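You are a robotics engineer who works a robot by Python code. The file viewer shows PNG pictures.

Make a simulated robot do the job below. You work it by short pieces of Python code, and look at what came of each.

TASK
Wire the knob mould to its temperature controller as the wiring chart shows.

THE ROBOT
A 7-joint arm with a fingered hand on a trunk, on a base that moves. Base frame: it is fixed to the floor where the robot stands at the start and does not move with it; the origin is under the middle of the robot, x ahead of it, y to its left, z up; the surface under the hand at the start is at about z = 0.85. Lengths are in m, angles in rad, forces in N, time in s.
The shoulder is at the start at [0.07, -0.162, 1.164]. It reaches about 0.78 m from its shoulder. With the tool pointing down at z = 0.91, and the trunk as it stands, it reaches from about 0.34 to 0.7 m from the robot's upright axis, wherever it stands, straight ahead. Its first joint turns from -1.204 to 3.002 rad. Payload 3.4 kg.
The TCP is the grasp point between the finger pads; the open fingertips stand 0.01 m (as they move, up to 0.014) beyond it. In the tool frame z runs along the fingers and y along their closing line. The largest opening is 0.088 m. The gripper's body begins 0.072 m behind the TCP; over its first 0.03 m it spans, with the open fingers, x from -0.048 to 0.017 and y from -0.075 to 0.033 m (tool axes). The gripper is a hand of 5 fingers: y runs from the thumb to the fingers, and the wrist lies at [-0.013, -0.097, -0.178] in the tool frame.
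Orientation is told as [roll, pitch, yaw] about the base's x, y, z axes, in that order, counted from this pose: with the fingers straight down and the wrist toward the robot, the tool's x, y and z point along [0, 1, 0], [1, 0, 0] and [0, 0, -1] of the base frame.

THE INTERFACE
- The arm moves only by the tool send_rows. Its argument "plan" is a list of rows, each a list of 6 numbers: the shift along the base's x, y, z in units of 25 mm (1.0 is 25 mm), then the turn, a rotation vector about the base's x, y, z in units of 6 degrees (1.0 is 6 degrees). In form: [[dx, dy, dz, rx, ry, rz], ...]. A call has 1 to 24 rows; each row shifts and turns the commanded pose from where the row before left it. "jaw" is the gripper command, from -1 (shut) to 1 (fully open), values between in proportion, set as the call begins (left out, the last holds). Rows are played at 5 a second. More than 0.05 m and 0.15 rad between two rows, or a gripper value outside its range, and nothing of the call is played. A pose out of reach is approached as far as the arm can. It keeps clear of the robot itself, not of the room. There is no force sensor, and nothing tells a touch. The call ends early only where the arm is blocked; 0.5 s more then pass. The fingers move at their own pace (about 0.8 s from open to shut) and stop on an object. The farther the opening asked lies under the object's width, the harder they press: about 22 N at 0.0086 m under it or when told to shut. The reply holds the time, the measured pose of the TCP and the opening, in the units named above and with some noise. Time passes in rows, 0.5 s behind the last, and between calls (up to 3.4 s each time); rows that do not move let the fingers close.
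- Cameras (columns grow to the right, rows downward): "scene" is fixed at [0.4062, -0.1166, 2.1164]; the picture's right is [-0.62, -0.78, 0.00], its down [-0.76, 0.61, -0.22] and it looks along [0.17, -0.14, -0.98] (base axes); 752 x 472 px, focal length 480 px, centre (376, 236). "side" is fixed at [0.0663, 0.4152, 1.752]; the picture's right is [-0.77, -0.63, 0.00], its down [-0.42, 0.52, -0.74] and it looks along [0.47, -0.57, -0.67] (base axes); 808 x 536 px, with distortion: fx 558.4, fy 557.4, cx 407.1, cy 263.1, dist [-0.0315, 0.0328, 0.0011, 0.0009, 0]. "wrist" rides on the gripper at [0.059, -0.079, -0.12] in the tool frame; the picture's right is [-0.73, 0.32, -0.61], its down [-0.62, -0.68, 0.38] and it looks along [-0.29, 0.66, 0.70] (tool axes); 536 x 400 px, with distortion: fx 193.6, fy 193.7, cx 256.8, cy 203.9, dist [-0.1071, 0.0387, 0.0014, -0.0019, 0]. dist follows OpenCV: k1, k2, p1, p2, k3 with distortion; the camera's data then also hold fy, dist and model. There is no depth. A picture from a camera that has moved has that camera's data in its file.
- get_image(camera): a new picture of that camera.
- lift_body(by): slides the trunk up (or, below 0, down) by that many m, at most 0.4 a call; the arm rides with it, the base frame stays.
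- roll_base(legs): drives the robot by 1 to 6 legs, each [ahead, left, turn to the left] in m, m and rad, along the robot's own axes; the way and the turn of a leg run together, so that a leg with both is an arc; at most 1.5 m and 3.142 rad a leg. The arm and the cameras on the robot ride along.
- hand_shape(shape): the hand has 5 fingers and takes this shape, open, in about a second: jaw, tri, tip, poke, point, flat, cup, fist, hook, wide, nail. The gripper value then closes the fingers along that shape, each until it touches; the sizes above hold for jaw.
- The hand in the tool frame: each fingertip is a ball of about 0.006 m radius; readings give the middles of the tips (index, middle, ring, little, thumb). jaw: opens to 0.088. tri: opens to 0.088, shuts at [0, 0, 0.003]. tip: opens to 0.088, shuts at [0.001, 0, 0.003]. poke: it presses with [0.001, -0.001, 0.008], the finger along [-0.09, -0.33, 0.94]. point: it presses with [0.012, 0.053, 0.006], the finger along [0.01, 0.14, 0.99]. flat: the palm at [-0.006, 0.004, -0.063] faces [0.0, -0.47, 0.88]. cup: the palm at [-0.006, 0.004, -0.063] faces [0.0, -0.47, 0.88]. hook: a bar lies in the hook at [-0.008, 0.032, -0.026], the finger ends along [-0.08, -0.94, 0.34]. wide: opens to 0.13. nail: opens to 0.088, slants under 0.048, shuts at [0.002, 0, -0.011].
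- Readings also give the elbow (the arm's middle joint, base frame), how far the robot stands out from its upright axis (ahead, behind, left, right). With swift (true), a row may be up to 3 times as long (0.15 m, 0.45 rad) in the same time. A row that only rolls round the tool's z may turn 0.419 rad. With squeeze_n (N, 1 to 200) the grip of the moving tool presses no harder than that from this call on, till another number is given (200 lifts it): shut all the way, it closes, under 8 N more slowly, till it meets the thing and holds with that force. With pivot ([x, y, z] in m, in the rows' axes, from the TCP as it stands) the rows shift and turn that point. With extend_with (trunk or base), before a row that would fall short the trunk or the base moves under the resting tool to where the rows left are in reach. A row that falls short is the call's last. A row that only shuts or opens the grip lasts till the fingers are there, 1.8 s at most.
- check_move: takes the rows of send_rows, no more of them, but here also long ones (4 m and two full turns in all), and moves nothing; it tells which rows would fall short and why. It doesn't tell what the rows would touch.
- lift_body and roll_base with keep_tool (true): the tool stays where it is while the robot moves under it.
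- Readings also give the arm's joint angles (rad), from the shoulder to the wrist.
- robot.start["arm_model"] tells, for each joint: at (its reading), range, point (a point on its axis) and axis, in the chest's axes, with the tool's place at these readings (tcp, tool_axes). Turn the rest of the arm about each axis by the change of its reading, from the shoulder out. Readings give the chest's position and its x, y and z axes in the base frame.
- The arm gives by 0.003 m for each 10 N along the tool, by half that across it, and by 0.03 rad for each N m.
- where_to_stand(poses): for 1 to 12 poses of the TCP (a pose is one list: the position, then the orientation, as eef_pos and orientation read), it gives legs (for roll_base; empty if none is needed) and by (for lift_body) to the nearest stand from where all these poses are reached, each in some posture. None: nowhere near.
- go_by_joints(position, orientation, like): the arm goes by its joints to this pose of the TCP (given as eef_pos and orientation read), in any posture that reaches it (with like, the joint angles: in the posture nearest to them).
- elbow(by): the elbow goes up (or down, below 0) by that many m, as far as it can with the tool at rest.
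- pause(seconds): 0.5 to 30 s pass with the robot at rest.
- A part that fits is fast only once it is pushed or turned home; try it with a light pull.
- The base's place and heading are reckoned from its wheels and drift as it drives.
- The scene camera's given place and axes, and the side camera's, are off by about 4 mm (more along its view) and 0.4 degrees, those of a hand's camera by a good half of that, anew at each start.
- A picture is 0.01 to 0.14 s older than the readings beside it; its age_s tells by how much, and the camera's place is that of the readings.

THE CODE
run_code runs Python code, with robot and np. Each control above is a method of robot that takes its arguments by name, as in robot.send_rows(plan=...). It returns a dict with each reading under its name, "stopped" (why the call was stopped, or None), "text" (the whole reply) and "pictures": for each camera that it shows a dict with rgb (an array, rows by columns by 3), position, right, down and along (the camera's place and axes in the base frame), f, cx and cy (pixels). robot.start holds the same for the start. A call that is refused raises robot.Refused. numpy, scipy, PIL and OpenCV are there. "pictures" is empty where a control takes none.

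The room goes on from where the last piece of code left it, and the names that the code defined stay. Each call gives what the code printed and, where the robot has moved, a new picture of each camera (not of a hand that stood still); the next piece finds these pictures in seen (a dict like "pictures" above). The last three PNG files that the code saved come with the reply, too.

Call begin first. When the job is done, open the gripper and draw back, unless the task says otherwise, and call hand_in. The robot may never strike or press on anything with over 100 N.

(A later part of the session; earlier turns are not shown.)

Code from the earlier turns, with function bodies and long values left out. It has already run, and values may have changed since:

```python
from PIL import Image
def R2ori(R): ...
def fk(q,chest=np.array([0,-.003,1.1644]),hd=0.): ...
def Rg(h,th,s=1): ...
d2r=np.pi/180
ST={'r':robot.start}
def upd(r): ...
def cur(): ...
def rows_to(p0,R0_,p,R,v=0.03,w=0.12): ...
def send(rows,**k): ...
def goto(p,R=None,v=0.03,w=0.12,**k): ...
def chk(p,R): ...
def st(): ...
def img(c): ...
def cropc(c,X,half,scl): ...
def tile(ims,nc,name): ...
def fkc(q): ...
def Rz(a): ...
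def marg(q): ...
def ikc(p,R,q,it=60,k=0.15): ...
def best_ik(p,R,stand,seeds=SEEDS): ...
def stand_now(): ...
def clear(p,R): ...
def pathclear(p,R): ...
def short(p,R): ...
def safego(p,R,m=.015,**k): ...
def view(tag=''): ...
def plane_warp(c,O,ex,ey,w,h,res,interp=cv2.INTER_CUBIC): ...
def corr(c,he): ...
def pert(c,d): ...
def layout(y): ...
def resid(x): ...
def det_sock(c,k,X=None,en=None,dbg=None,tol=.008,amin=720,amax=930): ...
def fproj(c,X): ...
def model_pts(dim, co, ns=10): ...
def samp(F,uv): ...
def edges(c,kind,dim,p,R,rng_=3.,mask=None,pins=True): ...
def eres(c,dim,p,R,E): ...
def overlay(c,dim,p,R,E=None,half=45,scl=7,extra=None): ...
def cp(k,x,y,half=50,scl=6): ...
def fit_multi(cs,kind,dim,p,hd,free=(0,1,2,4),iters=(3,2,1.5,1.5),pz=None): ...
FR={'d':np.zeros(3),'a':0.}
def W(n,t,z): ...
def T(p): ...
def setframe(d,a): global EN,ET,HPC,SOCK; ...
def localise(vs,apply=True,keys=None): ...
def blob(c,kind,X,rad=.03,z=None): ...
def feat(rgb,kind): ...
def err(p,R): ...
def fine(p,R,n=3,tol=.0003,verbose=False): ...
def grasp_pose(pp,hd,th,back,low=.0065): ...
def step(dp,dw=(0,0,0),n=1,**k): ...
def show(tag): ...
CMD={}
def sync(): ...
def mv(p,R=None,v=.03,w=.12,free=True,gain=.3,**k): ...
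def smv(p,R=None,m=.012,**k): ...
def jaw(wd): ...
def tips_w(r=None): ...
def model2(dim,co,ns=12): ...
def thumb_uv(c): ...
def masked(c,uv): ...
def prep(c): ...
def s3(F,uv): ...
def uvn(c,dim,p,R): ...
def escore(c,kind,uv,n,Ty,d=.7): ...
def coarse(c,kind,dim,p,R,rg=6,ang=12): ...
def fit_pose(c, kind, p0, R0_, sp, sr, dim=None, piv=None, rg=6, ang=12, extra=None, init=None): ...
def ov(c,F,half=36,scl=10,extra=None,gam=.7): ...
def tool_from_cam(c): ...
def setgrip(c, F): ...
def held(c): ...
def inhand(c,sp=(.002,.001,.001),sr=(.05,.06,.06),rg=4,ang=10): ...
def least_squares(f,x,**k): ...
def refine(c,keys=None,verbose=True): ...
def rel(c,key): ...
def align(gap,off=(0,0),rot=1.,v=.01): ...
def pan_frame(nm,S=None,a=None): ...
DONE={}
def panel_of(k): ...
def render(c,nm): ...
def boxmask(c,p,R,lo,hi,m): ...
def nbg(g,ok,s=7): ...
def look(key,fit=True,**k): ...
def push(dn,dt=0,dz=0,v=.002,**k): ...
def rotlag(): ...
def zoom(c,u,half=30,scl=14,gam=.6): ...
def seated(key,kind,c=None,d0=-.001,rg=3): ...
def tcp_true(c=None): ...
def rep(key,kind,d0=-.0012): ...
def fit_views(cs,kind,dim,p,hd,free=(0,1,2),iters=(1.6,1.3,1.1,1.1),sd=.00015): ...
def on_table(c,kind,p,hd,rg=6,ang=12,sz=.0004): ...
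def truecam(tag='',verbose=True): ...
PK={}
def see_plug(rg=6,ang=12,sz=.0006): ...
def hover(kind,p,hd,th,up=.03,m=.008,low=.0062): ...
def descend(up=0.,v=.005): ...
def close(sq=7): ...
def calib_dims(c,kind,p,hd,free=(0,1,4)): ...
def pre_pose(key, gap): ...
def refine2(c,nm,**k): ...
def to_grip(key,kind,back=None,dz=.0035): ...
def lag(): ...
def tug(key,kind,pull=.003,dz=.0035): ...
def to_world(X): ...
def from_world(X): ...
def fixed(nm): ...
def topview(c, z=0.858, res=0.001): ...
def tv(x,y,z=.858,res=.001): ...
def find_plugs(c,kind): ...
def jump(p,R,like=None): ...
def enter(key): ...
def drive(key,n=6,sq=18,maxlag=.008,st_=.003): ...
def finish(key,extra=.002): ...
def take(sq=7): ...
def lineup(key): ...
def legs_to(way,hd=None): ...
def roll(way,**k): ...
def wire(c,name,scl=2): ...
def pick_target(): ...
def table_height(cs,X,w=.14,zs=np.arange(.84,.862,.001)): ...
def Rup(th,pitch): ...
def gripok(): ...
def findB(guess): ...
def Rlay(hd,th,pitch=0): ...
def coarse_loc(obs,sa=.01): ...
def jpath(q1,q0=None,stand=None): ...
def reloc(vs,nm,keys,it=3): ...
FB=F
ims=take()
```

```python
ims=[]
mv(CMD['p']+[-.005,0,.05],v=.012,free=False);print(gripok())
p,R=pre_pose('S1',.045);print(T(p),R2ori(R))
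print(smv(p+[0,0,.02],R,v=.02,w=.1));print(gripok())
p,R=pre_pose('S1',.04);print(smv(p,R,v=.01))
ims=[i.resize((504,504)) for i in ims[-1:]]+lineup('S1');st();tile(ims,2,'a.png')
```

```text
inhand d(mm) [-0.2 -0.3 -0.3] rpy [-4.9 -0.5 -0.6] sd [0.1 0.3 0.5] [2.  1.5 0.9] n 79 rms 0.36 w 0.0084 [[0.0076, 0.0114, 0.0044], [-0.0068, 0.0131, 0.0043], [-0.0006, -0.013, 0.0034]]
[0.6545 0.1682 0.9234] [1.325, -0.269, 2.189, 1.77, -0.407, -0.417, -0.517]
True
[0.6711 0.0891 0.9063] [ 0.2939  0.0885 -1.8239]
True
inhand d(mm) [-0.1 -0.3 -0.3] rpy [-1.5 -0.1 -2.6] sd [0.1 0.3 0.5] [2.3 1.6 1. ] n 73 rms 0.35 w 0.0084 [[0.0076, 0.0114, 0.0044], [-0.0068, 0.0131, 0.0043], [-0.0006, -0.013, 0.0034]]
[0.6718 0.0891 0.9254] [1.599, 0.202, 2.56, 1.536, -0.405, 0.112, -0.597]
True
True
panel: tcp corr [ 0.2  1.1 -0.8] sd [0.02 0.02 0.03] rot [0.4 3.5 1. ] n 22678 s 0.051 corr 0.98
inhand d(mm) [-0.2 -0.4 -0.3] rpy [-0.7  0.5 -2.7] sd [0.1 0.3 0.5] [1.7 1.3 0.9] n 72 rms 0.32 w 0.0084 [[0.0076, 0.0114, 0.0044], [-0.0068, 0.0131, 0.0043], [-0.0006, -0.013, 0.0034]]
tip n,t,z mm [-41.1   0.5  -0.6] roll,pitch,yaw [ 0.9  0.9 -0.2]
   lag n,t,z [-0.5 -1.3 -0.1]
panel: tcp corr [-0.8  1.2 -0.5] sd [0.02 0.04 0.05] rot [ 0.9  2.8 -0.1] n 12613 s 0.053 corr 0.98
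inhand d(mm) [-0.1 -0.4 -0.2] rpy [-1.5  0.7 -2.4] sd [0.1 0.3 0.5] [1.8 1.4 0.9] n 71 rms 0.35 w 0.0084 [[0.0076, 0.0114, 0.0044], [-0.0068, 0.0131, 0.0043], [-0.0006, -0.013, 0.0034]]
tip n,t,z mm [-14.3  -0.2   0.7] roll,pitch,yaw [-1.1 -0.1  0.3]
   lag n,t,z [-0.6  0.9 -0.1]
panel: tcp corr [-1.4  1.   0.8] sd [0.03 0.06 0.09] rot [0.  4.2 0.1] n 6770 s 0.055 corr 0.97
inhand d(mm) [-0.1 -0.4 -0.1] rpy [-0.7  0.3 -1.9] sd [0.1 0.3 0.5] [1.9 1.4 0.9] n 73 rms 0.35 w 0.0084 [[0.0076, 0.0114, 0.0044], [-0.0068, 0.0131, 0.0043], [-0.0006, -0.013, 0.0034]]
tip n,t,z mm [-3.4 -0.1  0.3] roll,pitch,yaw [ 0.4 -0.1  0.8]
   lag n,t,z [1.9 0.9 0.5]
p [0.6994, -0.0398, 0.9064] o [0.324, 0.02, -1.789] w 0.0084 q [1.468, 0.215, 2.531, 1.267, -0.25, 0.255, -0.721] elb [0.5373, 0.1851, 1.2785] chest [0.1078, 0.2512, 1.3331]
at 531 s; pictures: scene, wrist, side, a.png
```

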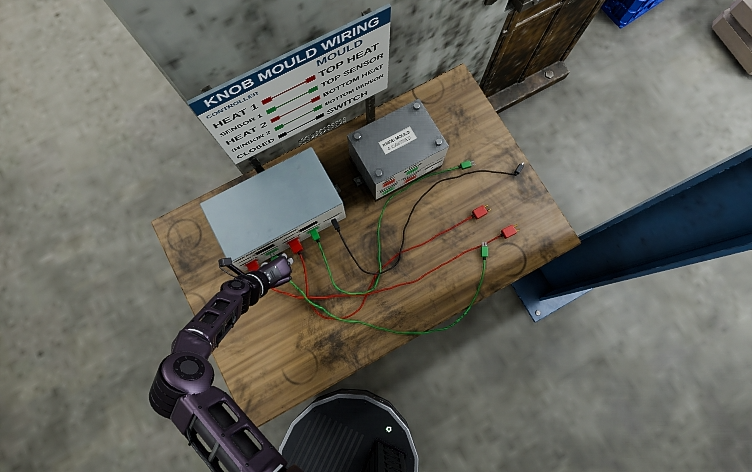

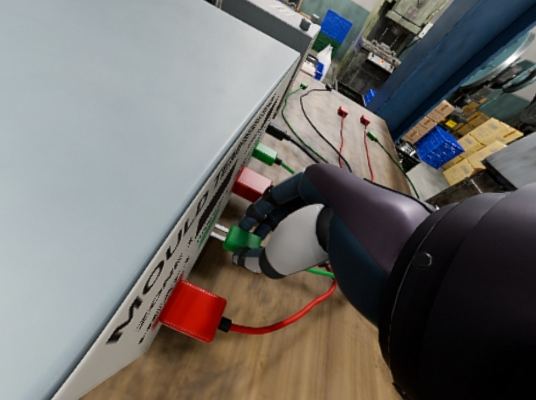

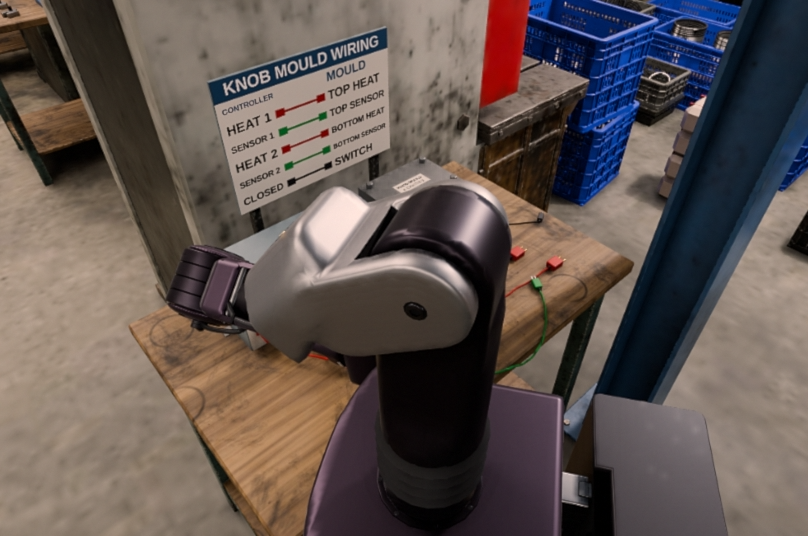

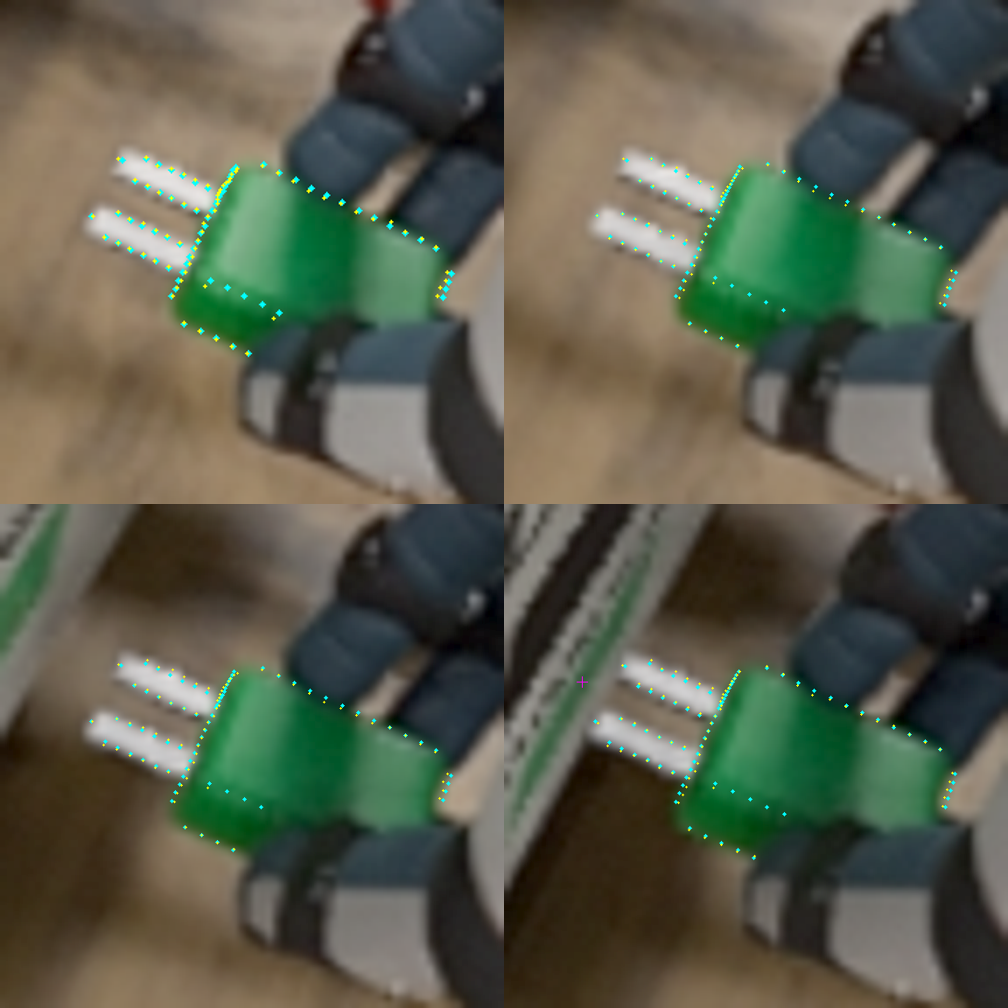

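```python
ims=[enter('S1')]+drive('S1',5);st();tile(ims,3,'a.png')
```

```text
panel: tcp corr [-0.1  1.3  0.6] sd [0.05 0.09 0.17] rot [-0.   2.6  1. ] n 3307 s 0.056 corr 0.95
inhand d(mm) [-0.1 -0.2 -0.2] rpy [-0.1 -1.1 -0.1] sd [0.2 0.3 0.5] [2.  1.7 0.9] n 69 rms 0.29 w 0.0084 [[0.0076, 0.0114, 0.0044], [-0.008, 0.0139, 0.0037], [0.0, -0.0133, 0.0027]]
tip n,t,z mm [2.  0.4 1. ] roll,pitch,yaw [ 0.9 -1.6  2.6]
   lag n,t,z [ 1.6  0.5 -1. ]
panel: tcp corr [-1.5  0.1  0.3] sd [0.07 0.12 0.33] rot [-0.   1.6  1.5] n 1999 s 0.071 corr 0.93
inhand d(mm) [-0.5 -0.7  0.1] rpy [-0.7  0.5  0.3] sd [0.2 0.4 0.5] [2.1 1.5 0.9] n 65 rms 0.36 w 0.0081 [[0.0076, 0.0114, 0.0029], [-0.0066, 0.0133, 0.0037], [0.0, -0.0133, 0.0027]]
tip n,t,z mm [3.4 0.1 0.5] roll,pitch,yaw [0.3 0.2 2.9]
   lag n,t,z [2.1 2.  0.1]
camera over the box
inhand d(mm) [-0.7 -0.9  0.1] rpy [-0.2  3.9 -2. ] sd [0.2 0.4 0.5] [2.2 1.5 1.1] n 71 rms 0.46 w 0.008 [[0.0076, 0.0121, 0.0043], [-0.0066, 0.0133, 0.0037], [0.0001, -0.0124, 0.0031]]
tip n,t,z mm [ 7.5 -1.5 -1.5] roll,pitch,yaw [0.6 3.3 0.6]
   lag n,t,z [2.8 0.8 0.4]
camera over the box
inhand d(mm) [-1.2 -0.8  0.1] rpy [-0.7  3.3 -1.4] sd [0.2 0.4 0.5] [2.3 1.7 1.3] n 58 rms 0.37 w 0.0084 [[0.0076, 0.0121, 0.0043], [-0.0066, 0.0133, 0.0037], [0.0008, -0.0116, 0.0023]]
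tip n,t,z mm [ 7.6 -1.6 -0.2] roll,pitch,yaw [0.1 2.9 1. ]
   lag n,t,z [ 3.2  2.3 -0.4]
camera over the box
inhand d(mm) [-1.7 -0.8  0. ] rpy [-0.1  1.9 -0.2] sd [0.2 0.4 0.5] [2.5 1.7 1.3] n 52 rms 0.37 w 0.0075 [[0.0076, 0.0121, 0.0043], [-0.0066, 0.0133, 0.0037], [0.0005, -0.012, 0.0034]]
tip n,t,z mm [ 8.1 -0.9 -1.1] roll,pitch,yaw [0.7 1.5 2.1]
   lag n,t,z [ 5.7  2.  -1.3]
camera over the box
inhand d(mm) [-0.9 -0.   0. ] rpy [0.1 1.5 1.3] sd [0.5 0.5 0.6] [2.8 5.  3.4] n 10 rms 0.43 w 0.0075 [[0.0076, 0.0121, 0.0043], [-0.0066, 0.0133, 0.0037], [0.0005, -0.012, 0.0034]]
tip n,t,z mm [12.8  1.2 -0.1] roll,pitch,yaw [0.8 1.  3.6]
   lag n,t,z [ 3.8  2.2 -2.1]
p [0.7183, -0.042, 0.9075] o [0.318, 0.018, -1.792] w 0.0075 q [1.447, 0.26, 2.56, 1.141, -0.253, 0.346, -0.752] elb [0.539, 0.1735, 1.2727] chest [0.1051, 0.2502, 1.3335]
at 539 s; pictures: scene, wrist, side, a.png
```

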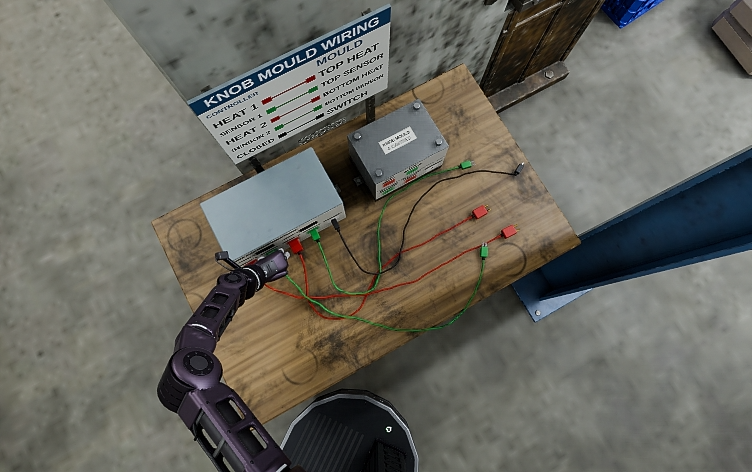

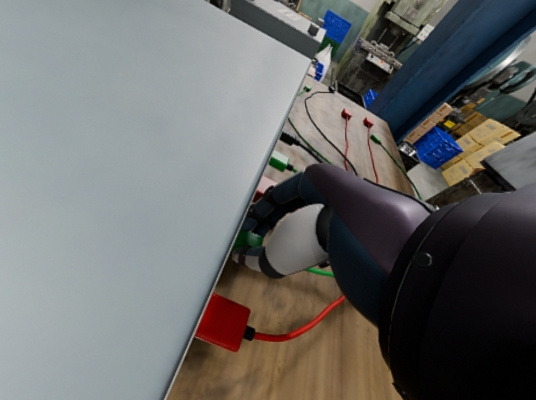

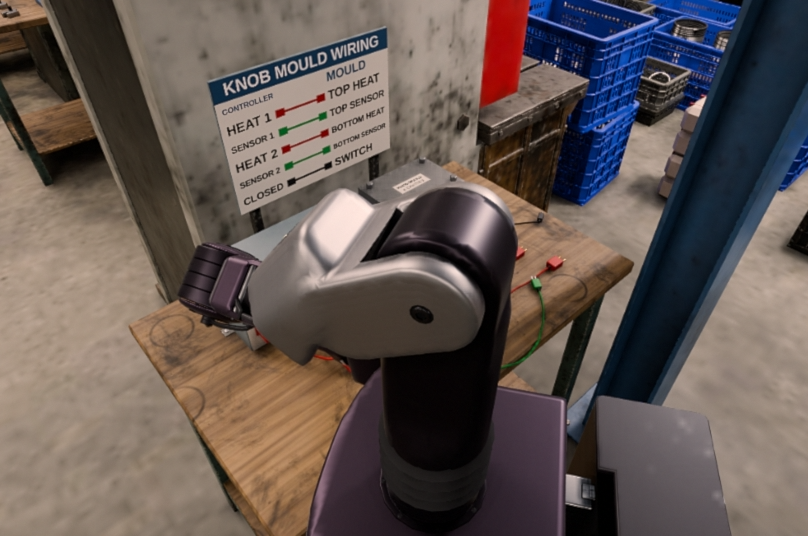

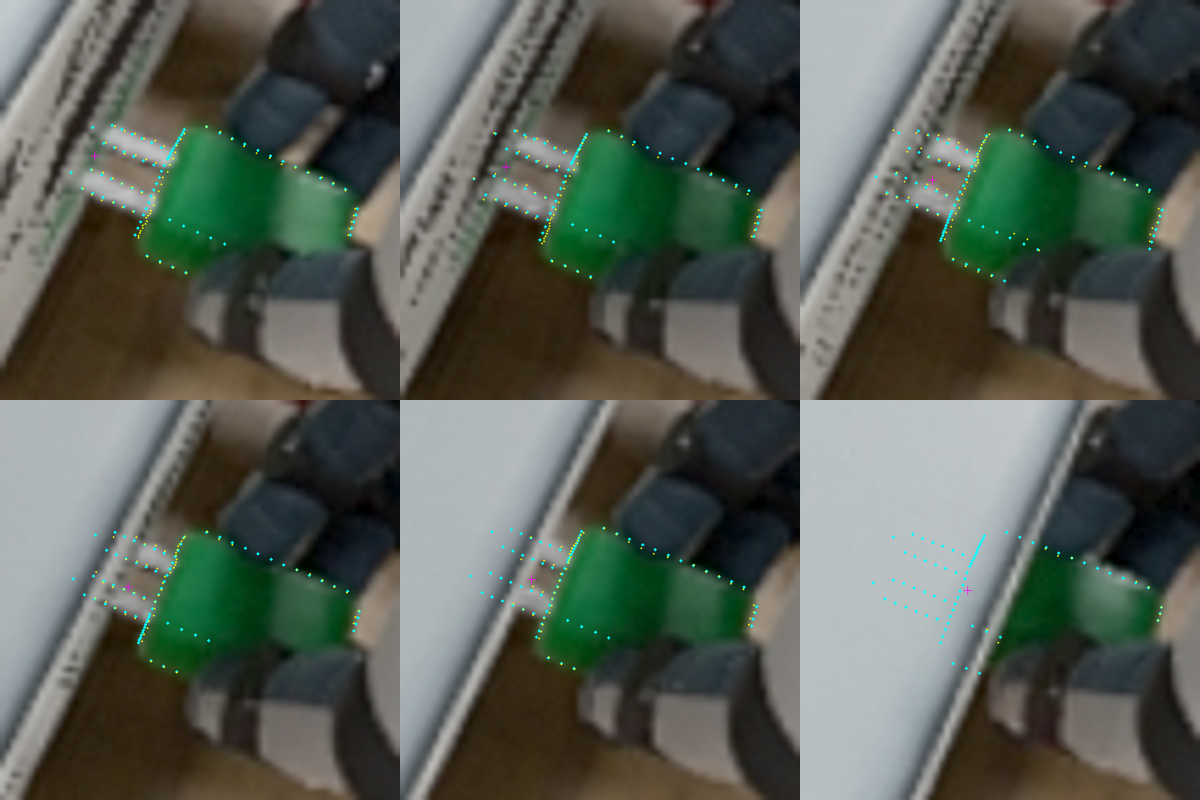

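```python
ims=[finish('S1',extra=.0015)];push(-.012,0,.008,v=.006);ims.append(rep('S1','g',-.0005));tile(ims,2,'a.png')
```

```text
pressed lag [ 4.9  2.3 -1.8]
pull lag [ 1.4  2.5 -1.7] [-1.1  2.  -1.2]
panel: tcp corr [-1.2  0.3  0.6] sd [0.04 0.09 0.16] rot [0.2 2.7 2.2] n 4214 s 0.063 corr 0.96
S1 face n,t,z [ 0.3 -0.3  0.4] rpy [ 4.4 -3.9 -0.1] n 81 rms 0.24
   lag [ 0.3  0.6 -0.1] tcp [-30.    0.4   4.4] w 0.0272
panel: tcp corr [0.1 0.7 0.5] sd [0.02 0.05 0.06] rot [1.4 2.9 0.1] n 8758 s 0.046 corr 0.98
S1 face n,t,z [ 0.4 -0.1  0.9] rpy [ 2.1 -2.1 -1.4] n 68 rms 0.35
   lag [-1.2  0.2  1.7] tcp [-39.2   1.3  10.5] w 0.0272
at 545 s; pictures: scene, wrist, side, a.png
```

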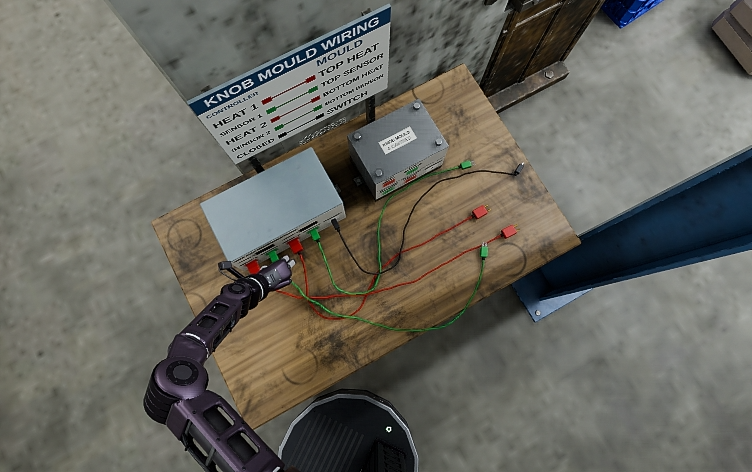

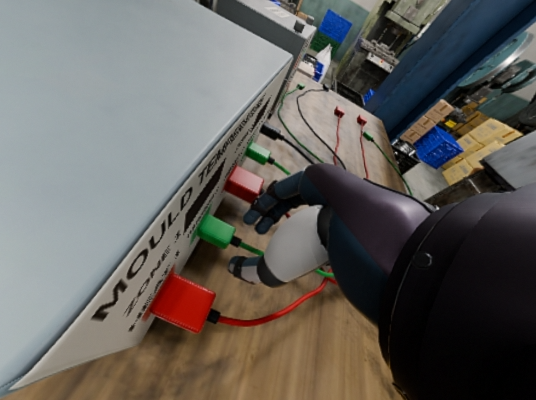

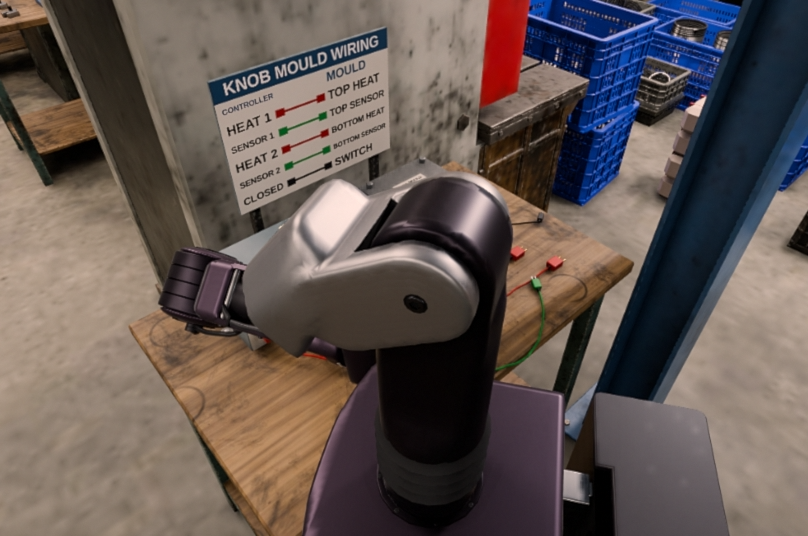

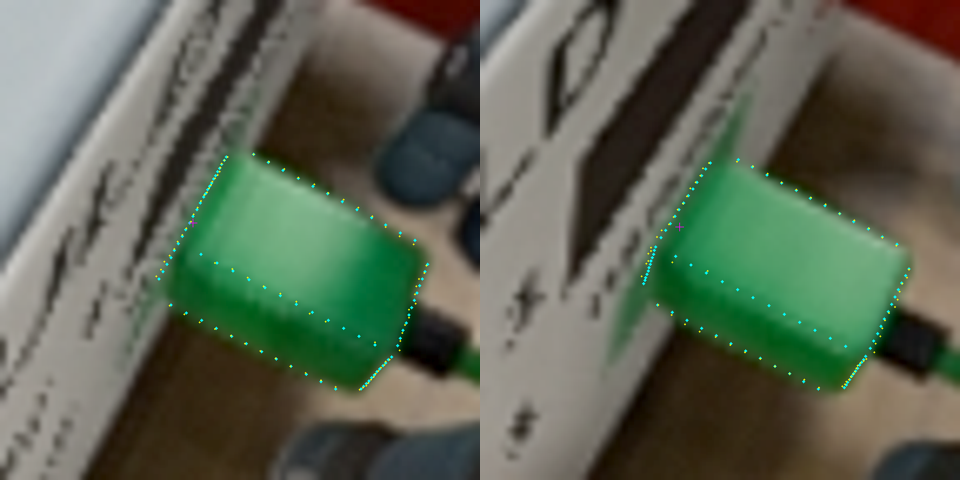

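```python
DONE['S1']='g';push(0,0,.04,v=.012);push(-.04,.02,.03,v=.02);sync();st()
import time
a=FR['a']
PS={'g-':(W(.723,-.487,.861),Rg(-108*d2r+a,0,-1)),'k-':(W(.645,-.61,.861),Rg(-65*d2r+a,0,-1)),'r1-':(W(.588,-.45,.861),Rg(-98*d2r+a,0,-1)),'r2-':(W(.505,-.495,.861),Rg(-97*d2r+a,0,-1)),
'set':(W(.64,-.42,.861),Rg(-5*d2r+a,0,-1)),'std':(W(.64,-.42,.861),Rg(-5*d2r+a,22*d2r)),'A':(W(.49,-.405,.861),Rg(-38*d2r+a,18*d2r)),
'BS':(W(.733,-.255,.898),Rg(HPC,18*d2r)),'SW':(W(.733,-.391,.898),Rg(HPC,25*d2r)),'TS':(W(.733,-.323,.963),Rg(HPC,18*d2r))}
SD={'hi':np.array([.4,1.4,-1.1,1.3,.8,-1.,2.3]),'mid':np.array([.6,1.3,-.2,1.4,0,-1.,.5]),'lo':np.array([.7,.1,1.3,1.4,-.9,-1.1,1.])}
t0=time.time()
for t_,h_,z_ in[(-.05,25,1.3),(-.15,25,1.3),(-.15,25,1.38),(-.15,5,1.33),(-.22,15,1.33)]:
    b=W(.08,t_,0);s=(b[0],b[1],h_*d2r,z_);print('stand',t_,h_,z_)
    for nm,sd in SD.items():
        o={k:best_ik(p,R,s,seeds=[sd]) for k,(p,R) in PS.items()}
        print('  ',nm,' '.join(f"{k}:{v[0]:.2f}/{T(v[2])[1]:.2f}" for k,v in o.items()))
print(time.time()-t0)
```

```text
p [0.6576, -0.008, 0.9844] o [0.323, 0.019, -1.79] w 0.0272 q [1.702, 0.028, 2.457, 1.717, -0.185, 0.096, -0.775] elb [0.5294, 0.2422, 1.3564] chest [0.1068, 0.2518, 1.3371]
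stand -0.05 25 1.3
   hi g-:-0.03/-0.31 k-:-0.10/-0.39 r1-:-0.12/-0.40 r2-:-0.16/-0.40 set:-0.06/-0.30 std:0.05/-0.38 A:-0.15/-0.38 BS:0.06/-0.29 SW:0.37/-0.35 TS:0.05/-0.34
   mid g-:-0.03/-0.34 k-:-0.11/-0.36 r1-:-0.11/-0.42 r2-:0.21/-0.40 set:-0.07/-0.30 std:0.22/-0.33 A:0.22/-0.08 BS:0.17/-0.09 SW:0.17/-0.28 TS:0.18/-0.09
   lo g-:-0.04/-0.33 k-:-0.11/-0.40 r1-:0.44/-0.34 r2-:0.43/-0.36 set:-0.20/-0.30 std:0.54/-0.12 A:0.36/-0.04 BS:0.41/-0.03 SW:0.59/-0.12 TS:0.48/-0.04
stand -0.15 25 1.3
   hi g-:0.40/-0.44 k-:-0.05/-0.47 r1-:0.27/-0.49 r2-:-0.02/-0.50 set:-0.01/-0.39 std:0.10/-0.46 A:-0.18/-0.49 BS:0.02/-0.31 SW:0.11/-0.42 TS:-0.01/-0.38
   mid g-:0.90/-0.46 k-:-0.05/-0.48 r1-:0.31/-0.51 r2-:0.23/-0.49 set:-0.18/-0.43 std:0.07/-0.33 A:0.06/-0.09 BS:0.22/-0.11 SW:0.13/-0.26 TS:0.28/-0.10
   lo g-:0.45/-0.36 k-:-0.05/-0.48 r1-:0.38/-0.41 r2-:0.44/-0.42 set:-0.17/-0.34 std:0.32/-0.15 A:0.09/-0.06 BS:0.25/-0.08 SW:0.45/-0.15 TS:0.31/-0.08
stand -0.15 25 1.38
   hi g-:-0.02/-0.36 k-:-0.07/-0.43 r1-:0.44/-0.49 r2-:-0.00/-0.50 set:-0.05/-0.35 std:0.25/-0.43 A:-0.12/-0.44 BS:0.07/-0.28 SW:0.26/-0.38 TS:0.04/-0.36
   mid g-:-0.00/-0.37 k-:-0.08/-0.46 r1-:0.49/-0.50 r2-:0.19/-0.52 set:-0.05/-0.35 std:0.28/-0.35 A:0.16/-0.16 BS:0.14/-0.20 SW:0.27/-0.30 TS:0.18/-0.17
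   lo g-:-0.02/-0.38 k-:-0.08/-0.46 r1-:0.61/-0.38 r2-:0.60/-0.41 set:-0.19/-0.35 std:0.39/-0.18 A:0.12/-0.09 BS:0.39/-0.13 SW:0.54/-0.19 TS:0.37/-0.12
stand -0.15 5 1.33
   hi g-:0.58/-0.45 k-:-0.05/-0.50 r1-:1.01/-0.54 r2-:0.86/-0.57 set:-0.36/-0.35 std:0.07/-0.46 A:-0.19/-0.49 BS:0.02/-0.28 SW:0.11/-0.39 TS:0.05/-0.36
   mid g-:0.58/-0.43 k-:-0.06/-0.50 r1-:0.83/-0.53 r2-:0.53/-0.57 set:-0.03/-0.40 std:0.19/-0.32 A:0.01/-0.17 BS:0.10/-0.21 SW:0.21/-0.29 TS:0.15/-0.19
   lo g-:0.58/-0.37 k-:-0.06/-0.48 r1-:0.38/-0.40 r2-:0.45/-0.44 set:-0.20/-0.36 std:0.21/-0.21 A:0.00/-0.16 BS:0.17/-0.17 SW:0.28/-0.21 TS:0.13/-0.16
stand -0.22 15 1.33
   hi g-:0.97/-0.52 k-:-0.03/-0.49 r1-:0.83/-0.58 r2-:0.68/-0.60 set:0.27/-0.48 std:-0.02/-0.50 A:-0.25/-0.52 BS:0.00/-0.30 SW:0.00/-0.44 TS:0.04/-0.38
   mid g-:0.76/-0.51 k-:-0.02/-0.50 r1-:0.74/-0.58 r2-:0.32/-0.61 set:0.21/-0.48 std:0.18/-0.32 A:-0.02/-0.21 BS:0.09/-0.22 SW:0.18/-0.29 TS:0.18/-0.19
   lo g-:0.51/-0.39 k-:-0.00/-0.52 r1-:0.36/-0.43 r2-:0.44/-0.47 set:-0.17/-0.37 std:0.16/-0.23 A:-0.02/-0.21 BS:0.18/-0.19 SW:0.25/-0.22 TS:0.12/-0.17
2.2207868099212646
at 548 s; pictures: scene, wrist, side
```

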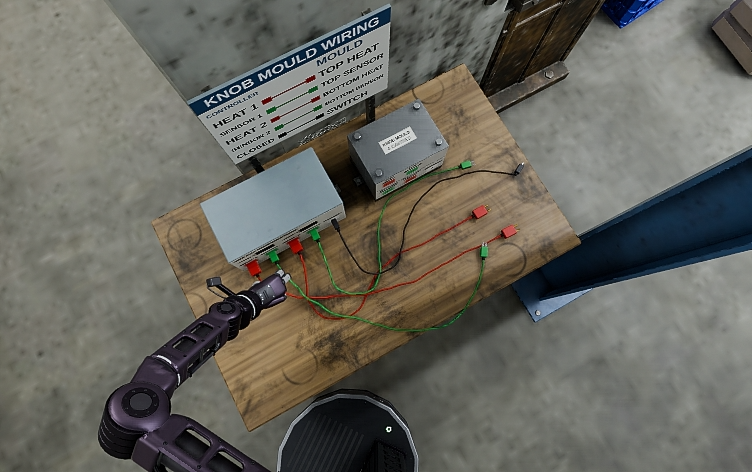

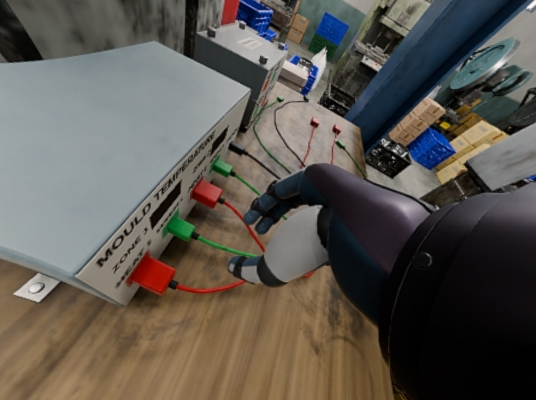

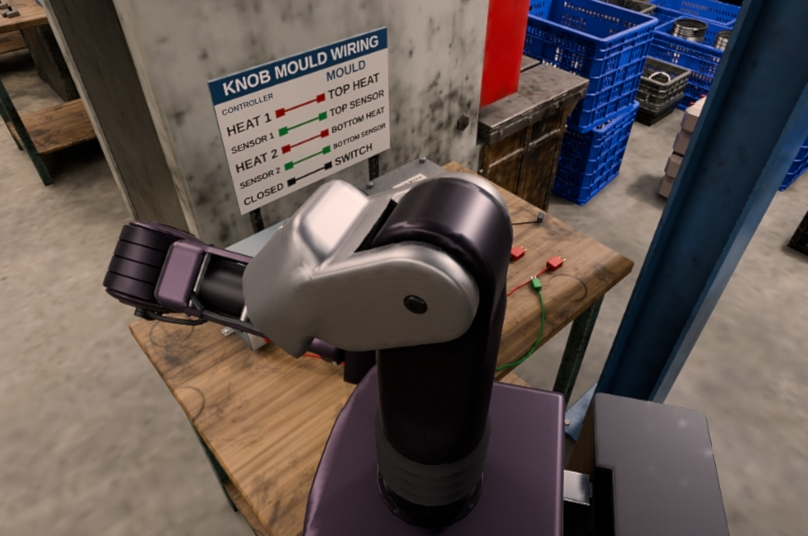

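```python
PS2={k:PS[k] for k in('g-','k-','r1-','r2-')}
PS2['set']=(W(.64,-.42,.861),Rg(-15*d2r+a,0,-1));PS2['set2']=(W(.64,-.32,.861),Rg(-15*d2r+a,0,-1));PS2['set3']=(W(.62,-.5,.861),Rg(-25*d2r+a,0,-1))
SD2={'nat':np.array([.6,1.6,-.2,1.4,0.2,-1.,-.3]),'nat2':np.array([.6,2.0,-.8,1.4,0.8,-1.,-.3]),'lo':SD['lo']}
for t_,h_,z_ in[(-.19,25,1.28),(-.19,25,1.2),(-.19,25,1.14),(-.13,0,1.2),(-.13,0,1.14),(-.24,25,1.22)]:
    b=W(.085,t_,0);s=(b[0],b[1],h_*d2r,z_);print('stand',t_,h_,z_,'shoulder',np.round(T(b+Rz(h_*d2r)@[.07,-.16,0]),2))
    for nm,sd in SD2.items():
        o={k:best_ik(p,R,s,seeds=[sd]) for k,(p,R) in PS2.items()}
        print('  ',nm,' '.join(f"{k}:{v[0]:.2f}/{T(v[2])[0]:.2f},{T(v[2])[1]:.2f},{T(v[2])[2]:.2f}" for k,v in o.items()))
print(o['g-'][1],best_ik(*PS2['set'],s,seeds=[SD2['nat']])[1])
```

```text
stand -0.19 25 1.28 shoulder [ 0.23 -0.28  0.  ]
   nat g-:0.74/0.38,-0.51,1.13 k-:-0.00/0.43,-0.49,1.15 r1-:0.38/0.25,-0.53,1.10 r2-:0.29/0.15,-0.51,1.09 set:0.34/0.42,-0.50,1.17 set2:0.52/0.42,-0.49,1.16 set3:0.29/0.39,-0.52,1.17
   nat2 g-:1.12/0.44,-0.51,1.22 k-:-0.05/0.39,-0.51,1.14 r1-:0.53/0.40,-0.54,1.27 r2-:0.01/0.23,-0.58,1.21 set:0.25/0.44,-0.50,1.20 set2:0.50/0.45,-0.49,1.20 set3:0.16/0.41,-0.52,1.19
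   lo g-:0.31/0.39,-0.38,1.03 k-:-0.00/0.40,-0.50,1.14 r1-:0.32/0.23,-0.45,1.02 r2-:0.39/0.15,-0.46,1.04 set:0.25/0.41,-0.50,1.15 set2:0.35/0.41,-0.49,1.13 set3:0.21/0.38,-0.52,1.15
stand -0.19 25 1.2 shoulder [ 0.23 -0.28  0.  ]
   nat g-:0.54/0.37,-0.53,1.08 k-:0.35/0.35,-0.55,1.10 r1-:0.34/0.24,-0.54,1.03 r2-:0.28/0.15,-0.51,1.01 set:0.13/0.43,-0.52,1.19 set2:0.58/0.43,-0.52,1.16 set3:0.00/0.40,-0.54,1.19
   nat2 g-:0.92/0.42,-0.53,1.20 k-:0.15/0.35,-0.55,1.11 r1-:0.50/0.34,-0.57,1.23 r2-:0.29/0.23,-0.59,1.22 set:0.18/0.43,-0.52,1.19 set2:0.49/0.44,-0.51,1.17 set3:0.14/0.39,-0.54,1.18
   lo g-:0.06/0.39,-0.40,0.96 k-:0.23/0.35,-0.54,1.08 r1-:0.27/0.24,-0.52,1.01 r2-:0.29/0.15,-0.50,1.00 set:0.25/0.40,-0.53,1.12 set2:0.38/0.41,-0.52,1.11 set3:0.17/0.36,-0.55,1.11
stand -0.19 25 1.14 shoulder [ 0.23 -0.28  0.  ]
   nat g-:0.37/0.37,-0.54,1.04 k-:0.20/0.34,-0.56,1.05 r1-:0.22/0.25,-0.55,0.99 r2-:0.24/0.24,-0.58,1.23 set:0.26/0.41,-0.53,1.16 set2:0.48/0.43,-0.52,1.15 set3:0.27/0.37,-0.56,1.15
   nat2 g-:0.80/0.40,-0.54,1.17 k-:0.46/0.35,-0.57,1.11 r1-:0.40/0.31,-0.57,1.20 r2-:0.21/0.22,-0.58,1.21 set:0.36/0.41,-0.54,1.15 set2:0.56/0.43,-0.52,1.14 set3:0.31/0.37,-0.56,1.14
   lo g-:-0.04/0.40,-0.42,0.92 k-:0.17/0.34,-0.56,1.05 r1-:0.21/0.25,-0.55,0.99 r2-:0.19/0.15,-0.53,0.98 set:0.12/0.39,-0.54,1.08 set2:0.33/0.41,-0.53,1.08 set3:0.04/0.35,-0.56,1.07
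stand -0.13 0 1.2 shoulder [ 0.18 -0.27  0.  ]
   nat g-:0.44/0.36,-0.47,1.05 k-:-0.01/0.40,-0.48,1.13 r1-:0.56/0.25,-0.56,1.09 r2-:0.47/0.15,-0.55,1.06 set:0.10/0.39,-0.48,1.11 set2:0.26/0.39,-0.48,1.10 set3:0.06/0.37,-0.50,1.11
   nat2 g-:0.58/0.37,-0.49,1.08 k-:-0.02/0.40,-0.48,1.12 r1-:0.70/0.28,-0.57,1.16 r2-:0.55/0.23,-0.58,1.22 set:0.12/0.40,-0.48,1.12 set2:0.28/0.40,-0.48,1.10 set3:0.08/0.37,-0.50,1.12
   lo g-:0.16/0.41,-0.34,1.00 k-:-0.07/0.41,-0.48,1.15 r1-:0.26/0.23,-0.50,1.00 r2-:0.36/0.15,-0.53,1.02 set:-0.20/0.49,-0.34,1.19 set2:-0.19/0.49,-0.26,1.21 set3:-0.21/0.47,-0.39,1.18
stand -0.13 0 1.14 shoulder [ 0.18 -0.27  0.  ]
   nat g-:0.35/0.36,-0.50,1.02 k-:0.13/0.37,-0.51,1.07 r1-:0.55/0.26,-0.57,1.09 r2-:0.34/0.15,-0.56,1.02 set:0.08/0.39,-0.50,1.09 set2:0.22/0.39,-0.49,1.07 set3:0.04/0.36,-0.52,1.09
   nat2 g-:0.45/0.36,-0.51,1.05 k-:0.19/0.37,-0.51,1.08 r1-:0.60/0.27,-0.57,1.13 r2-:0.45/0.20,-0.58,1.18 set:0.08/0.39,-0.50,1.09 set2:0.22/0.39,-0.49,1.07 set3:0.05/0.36,-0.52,1.09
   lo g-:0.01/0.44,-0.31,0.97 k-:0.03/0.38,-0.50,1.06 r1-:0.31/0.24,-0.55,1.02 r2-:0.32/0.15,-0.55,1.01 set:-0.21/0.49,-0.33,1.17 set2:-0.20/0.49,-0.25,1.19 set3:-0.22/0.47,-0.38,1.17
stand -0.24 25 1.22 shoulder [ 0.23 -0.33  0.  ]
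   nat g-:0.54/0.38,-0.57,1.10 k-:0.40/0.33,-0.60,1.10 r1-:0.37/0.26,-0.59,1.05 r2-:0.29/0.15,-0.55,1.02 set:0.44/0.43,-0.57,1.18 set2:0.54/0.43,-0.55,1.13 set3:-0.01/0.41,-0.58,1.21
   nat2 g-:0.89/0.43,-0.57,1.20 k-:0.09/0.35,-0.61,1.15 r1-:0.44/0.39,-0.60,1.24 r2-:0.29/0.29,-0.63,1.24 set:0.28/0.44,-0.56,1.19 set2:0.70/0.45,-0.54,1.16 set3:0.09/0.40,-0.59,1.21
   lo g-:0.06/0.40,-0.38,0.96 k-:0.32/0.33,-0.59,1.07 r1-:0.21/0.24,-0.54,1.00 r2-:0.29/0.15,-0.54,1.01 set:0.34/0.40,-0.57,1.12 set2:0.39/0.42,-0.54,1.09 set3:0.28/0.36,-0.59,1.12
[ 0.3087  0.387   0.9758  1.4926  0.1205 -1.3586 -0.2659] [-0.2494  1.4802 -0.3145  1.3224  2.4229 -0.8648 -1.6151]
at 548 s; pictures: none, as the robot has not moved
```

```python
print(smv(W(.60,.06,1.07),Rg(15*d2r,22*d2r),v=.04))
pj=W(.57,.08,1.12);Rj=Rg(-95*d2r,0,-1)
b=best_ik(pj,Rj,stand_now(),seeds=[SD2['nat2']]);print(b)
try: jump(pj,Rj,like=b[1])
except robot.Refused as e: print('refused',e)
print(T(ST['r']['elbow']),ST['r']['stands out'])
```

```text
True
(np.float64(0.17050908993793845), array([ 0.9259,  2.0825, -1.3544,  2.3428,  0.8472, -0.762 ,  1.2586]), array([ 0.2692, -0.1609,  1.4169]))
refused it found no way there; nothing moved
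[0.4939 0.3256 1.3892] [0.446, 0.261, 0.261, 0.524]
at 550 s; pictures: scene, wrist, side
```

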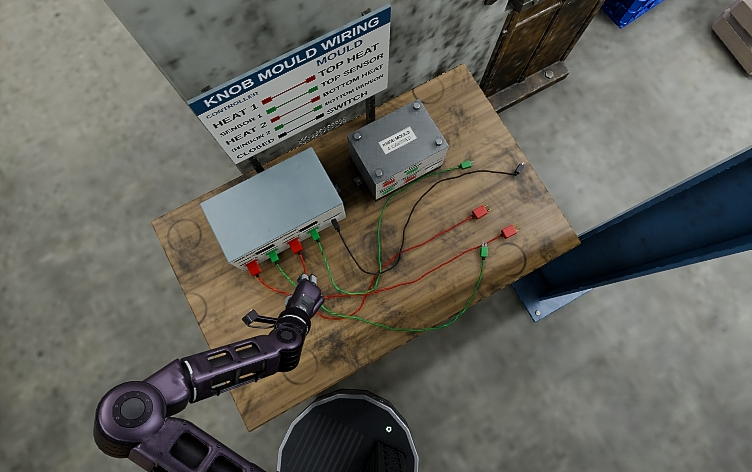

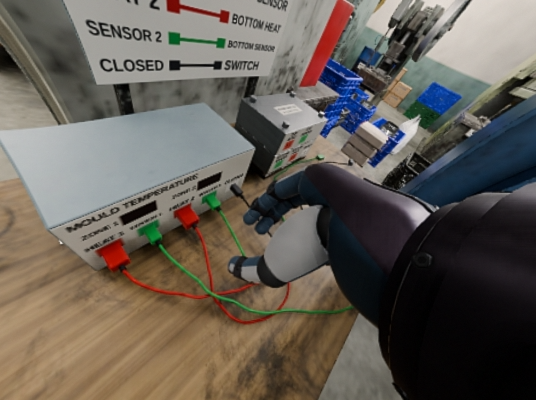

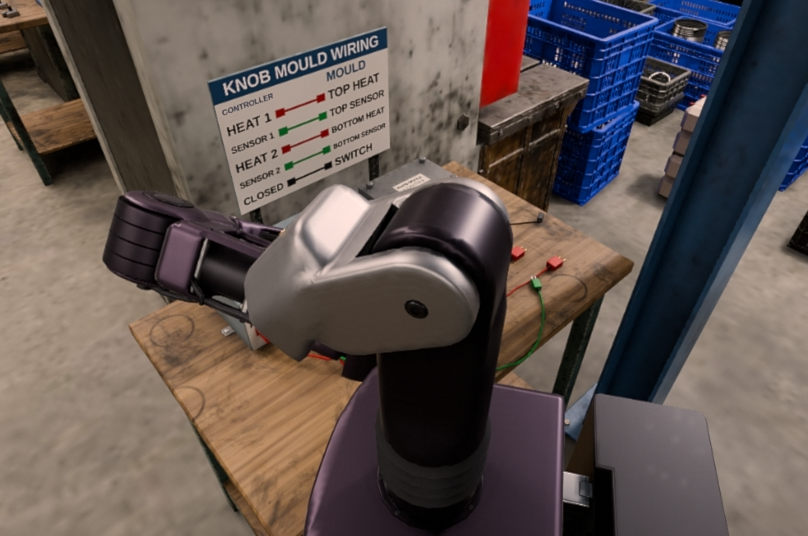

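```python
try:
    jump(W(.55,.0,1.1),Rg(40*d2r,25*d2r),like=[1.379,2.332,-1.869,2.36,.525,-.801,1.998])
    print(smv(W(.60,.04,1.10),Rg(-95*d2r,0,-1),v=.04,w=.14));st()
except robot.Refused as e: print('refused',e)
print(T(ST['r']['elbow']),ST['r']['stands out'])
```

```text
refused it found no way there; nothing moved
[0.4939 0.3256 1.3892] [0.446, 0.261, 0.261, 0.524]
at 550 s; pictures: scene, wrist, side
```

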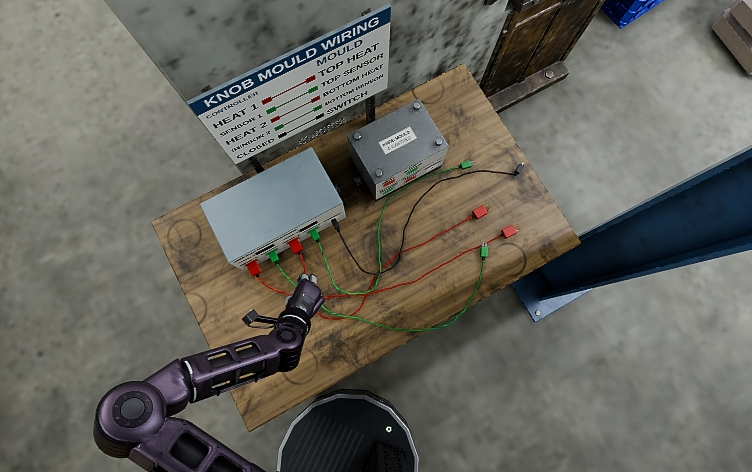

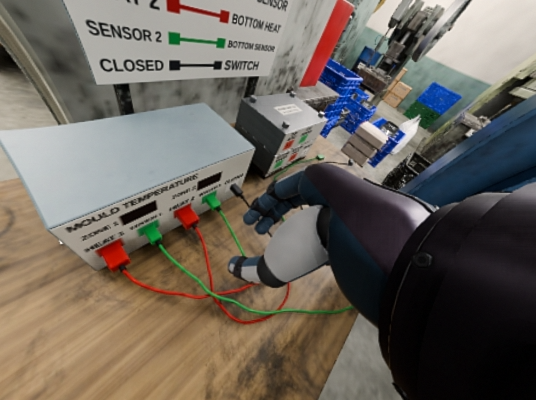

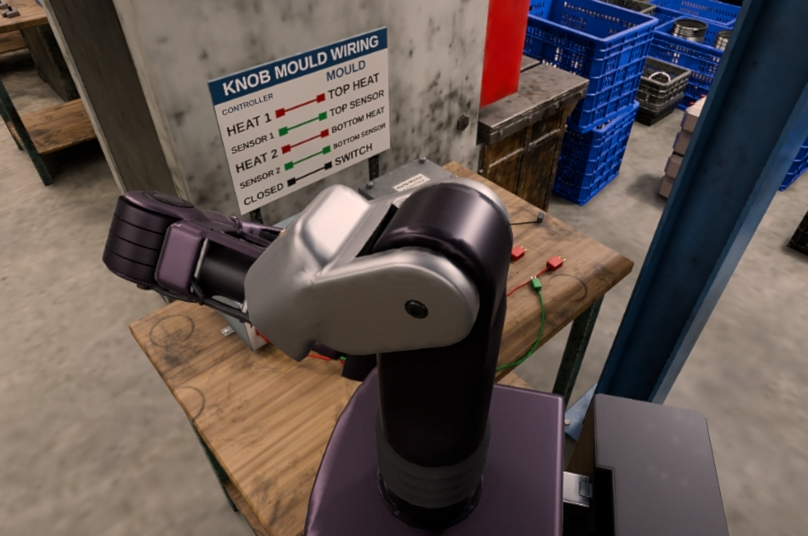

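```python
p=W(.60,-.17,1.06);R=Rg(-110*d2r,0,-1)
print(smv(p,R,v=.04,w=.12));st();print(T(ST['r']['elbow']))
b=best_ik(p,R,stand_now(),seeds=[SD2['nat']]);print(b)
```

```text
True
p [0.5401, -0.2727, 1.0606] o [0.003, 0.002, -0.348] w 0.0272 q [1.766, 0.887, 1.913, 1.559, -1.016, -1.204, -1.897] elb [0.5004, -0.0215, 1.3576] chest [0.1064, 0.2499, 1.334]
[0.5135 0.069  1.3568]
(np.float64(0.26092851194646793), array([-0.8211,  0.7892,  1.2631,  1.5403,  1.0508, -1.1528, -0.0023]), array([ 0.2131, -0.1393,  1.1935]))
at 552 s; pictures: scene, wrist, side
```

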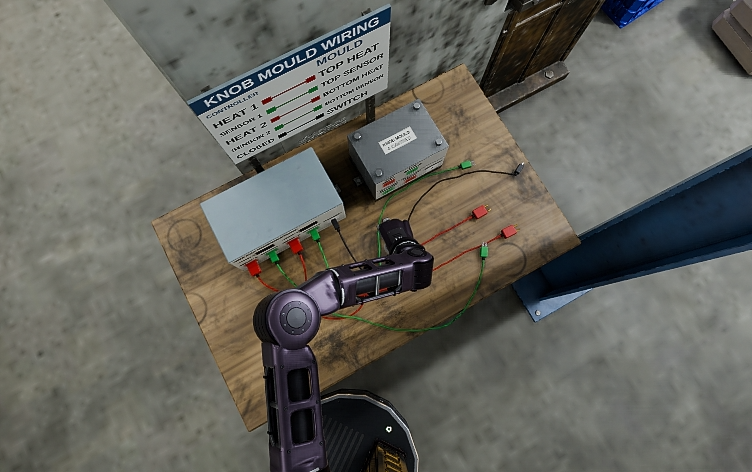

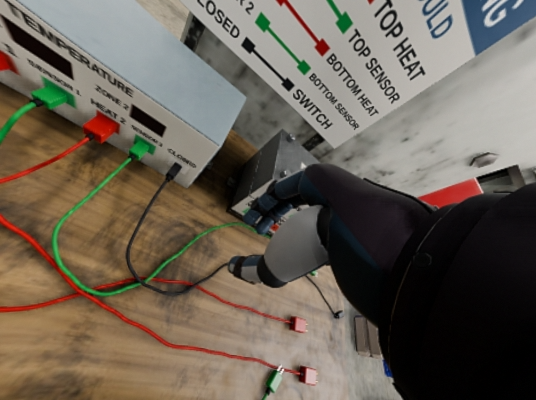

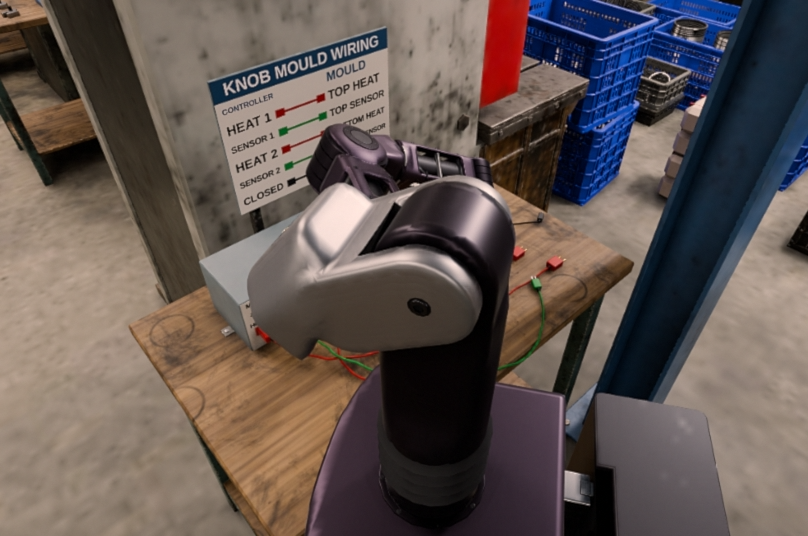

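```python
print(smv(W(.58,-.15,1.10),v=.04))
ok=False
for pos,hd in[((.58,-.15,1.10),-110),((.62,-.02,1.10),-100),((.64,.06,1.10),-95)]:
    for sd in([.6,2.0,-.8,1.6,.8,-1.,.3],[.0,1.2,.5,1.6,.8,-1.1,0.]):
        pj=W(*pos);Rj=Rg(hd*d2r,0,-1);b=best_ik(pj,Rj,stand_now(),seeds=[np.array(sd)]);print(pos,np.round(b[1],2),round(b[0],2))
        try: jump(pj,Rj,like=b[1]);ok=True;break
        except robot.Refused as e: print('refused',e)
    if ok: break
print(T(ST['r']['elbow']),ST['r']['stands out'])
```

```text
True
(0.58, -0.15, 1.1) [ 0.96  2.23 -1.69  1.73  1.58 -0.31  0.43] 0.34
refused it found no way there; nothing moved
(0.58, -0.15, 1.1) [-0.92  0.76  1.37  1.73  1.07 -1.25  0.11] 0.16
p [0.5263, -0.2477, 1.1009] o [0.006, 0.001, -0.349] w 0.0272 q [-0.888, 0.752, 1.375, 1.738, 1.054, -1.279, 0.106] elb [0.1947, -0.1389, 1.2019] chest [0.1047, 0.2486, 1.3365]
[ 0.2344 -0.1022  1.2011] [0.261, 0.261, 0.261, 0.684]
at 558 s; pictures: scene, wrist, side
```

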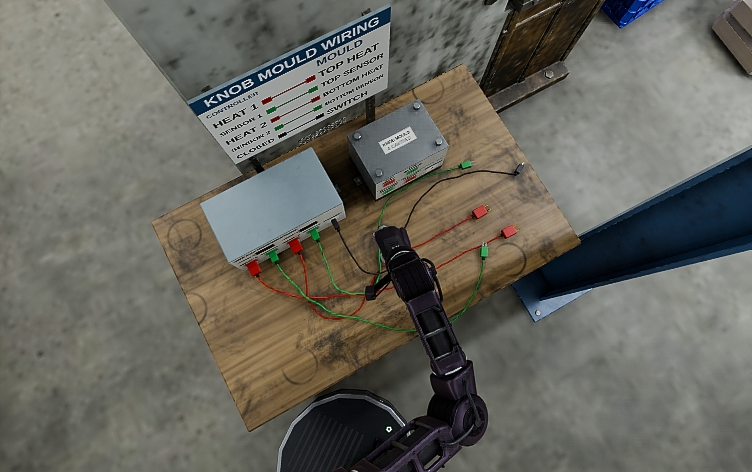

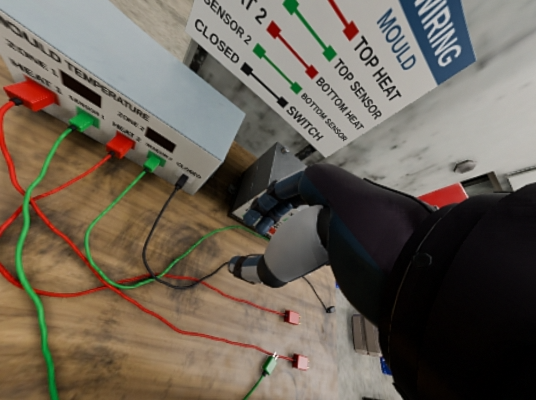

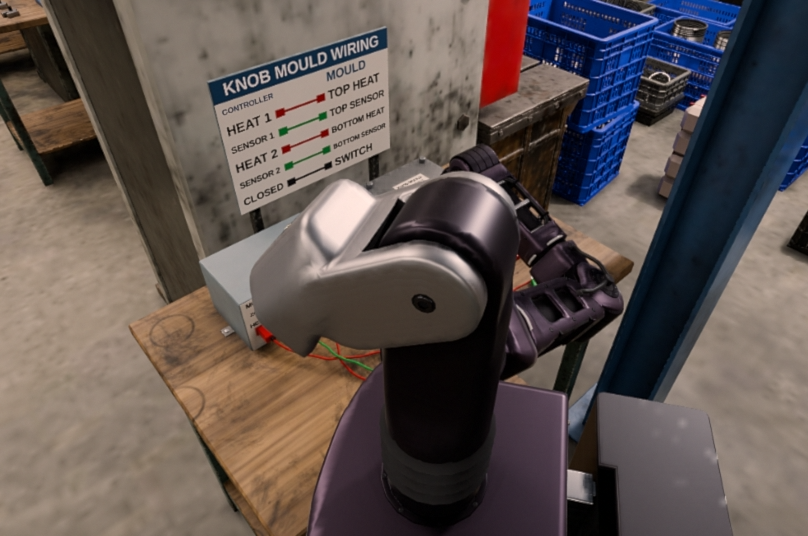

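```python
print(smv(W(.63,.09,1.10),Rg(-100*d2r,0,-1),v=.04));st()
upd(robot.elbow(by=.06));sync();st();print(T(ST['r']['elbow']))
roll([(.08,-.10)]);print(T(ST['r']['elbow']))
Image.fromarray(topview(fixed('scene')).astype(np.uint8)).save('top1.png')
```

```text
True
p [0.6177, -0.0238, 1.1023] o [-0.008, 0.0, -0.177] w 0.0272 q [-0.763, 1.124, 0.836, 2.145, 0.824, -1.332, 0.852] elb [0.3014, -0.1514, 1.2404] chest [0.1053, 0.2491, 1.3346]
p [0.6179, -0.0232, 1.1013] o [-0.008, 0.0, -0.176] w 0.0272 q [-1.122, 1.227, 1.049, 2.147, 0.86, -1.185, 0.988] elb [0.3059, -0.1621, 1.2834] chest [0.1057, 0.2499, 1.3351]
[ 0.348  -0.1047  1.2826]
[[-0.208, -0.299, 0.0]] -> n,t [ 0.0801 -0.0992] hd 24.6 tcp [ 0.6331 -0.2774  1.1025]
[ 0.3469 -0.4732  1.2866]
at 565 s; pictures: scene, wrist, side, top1.png
```

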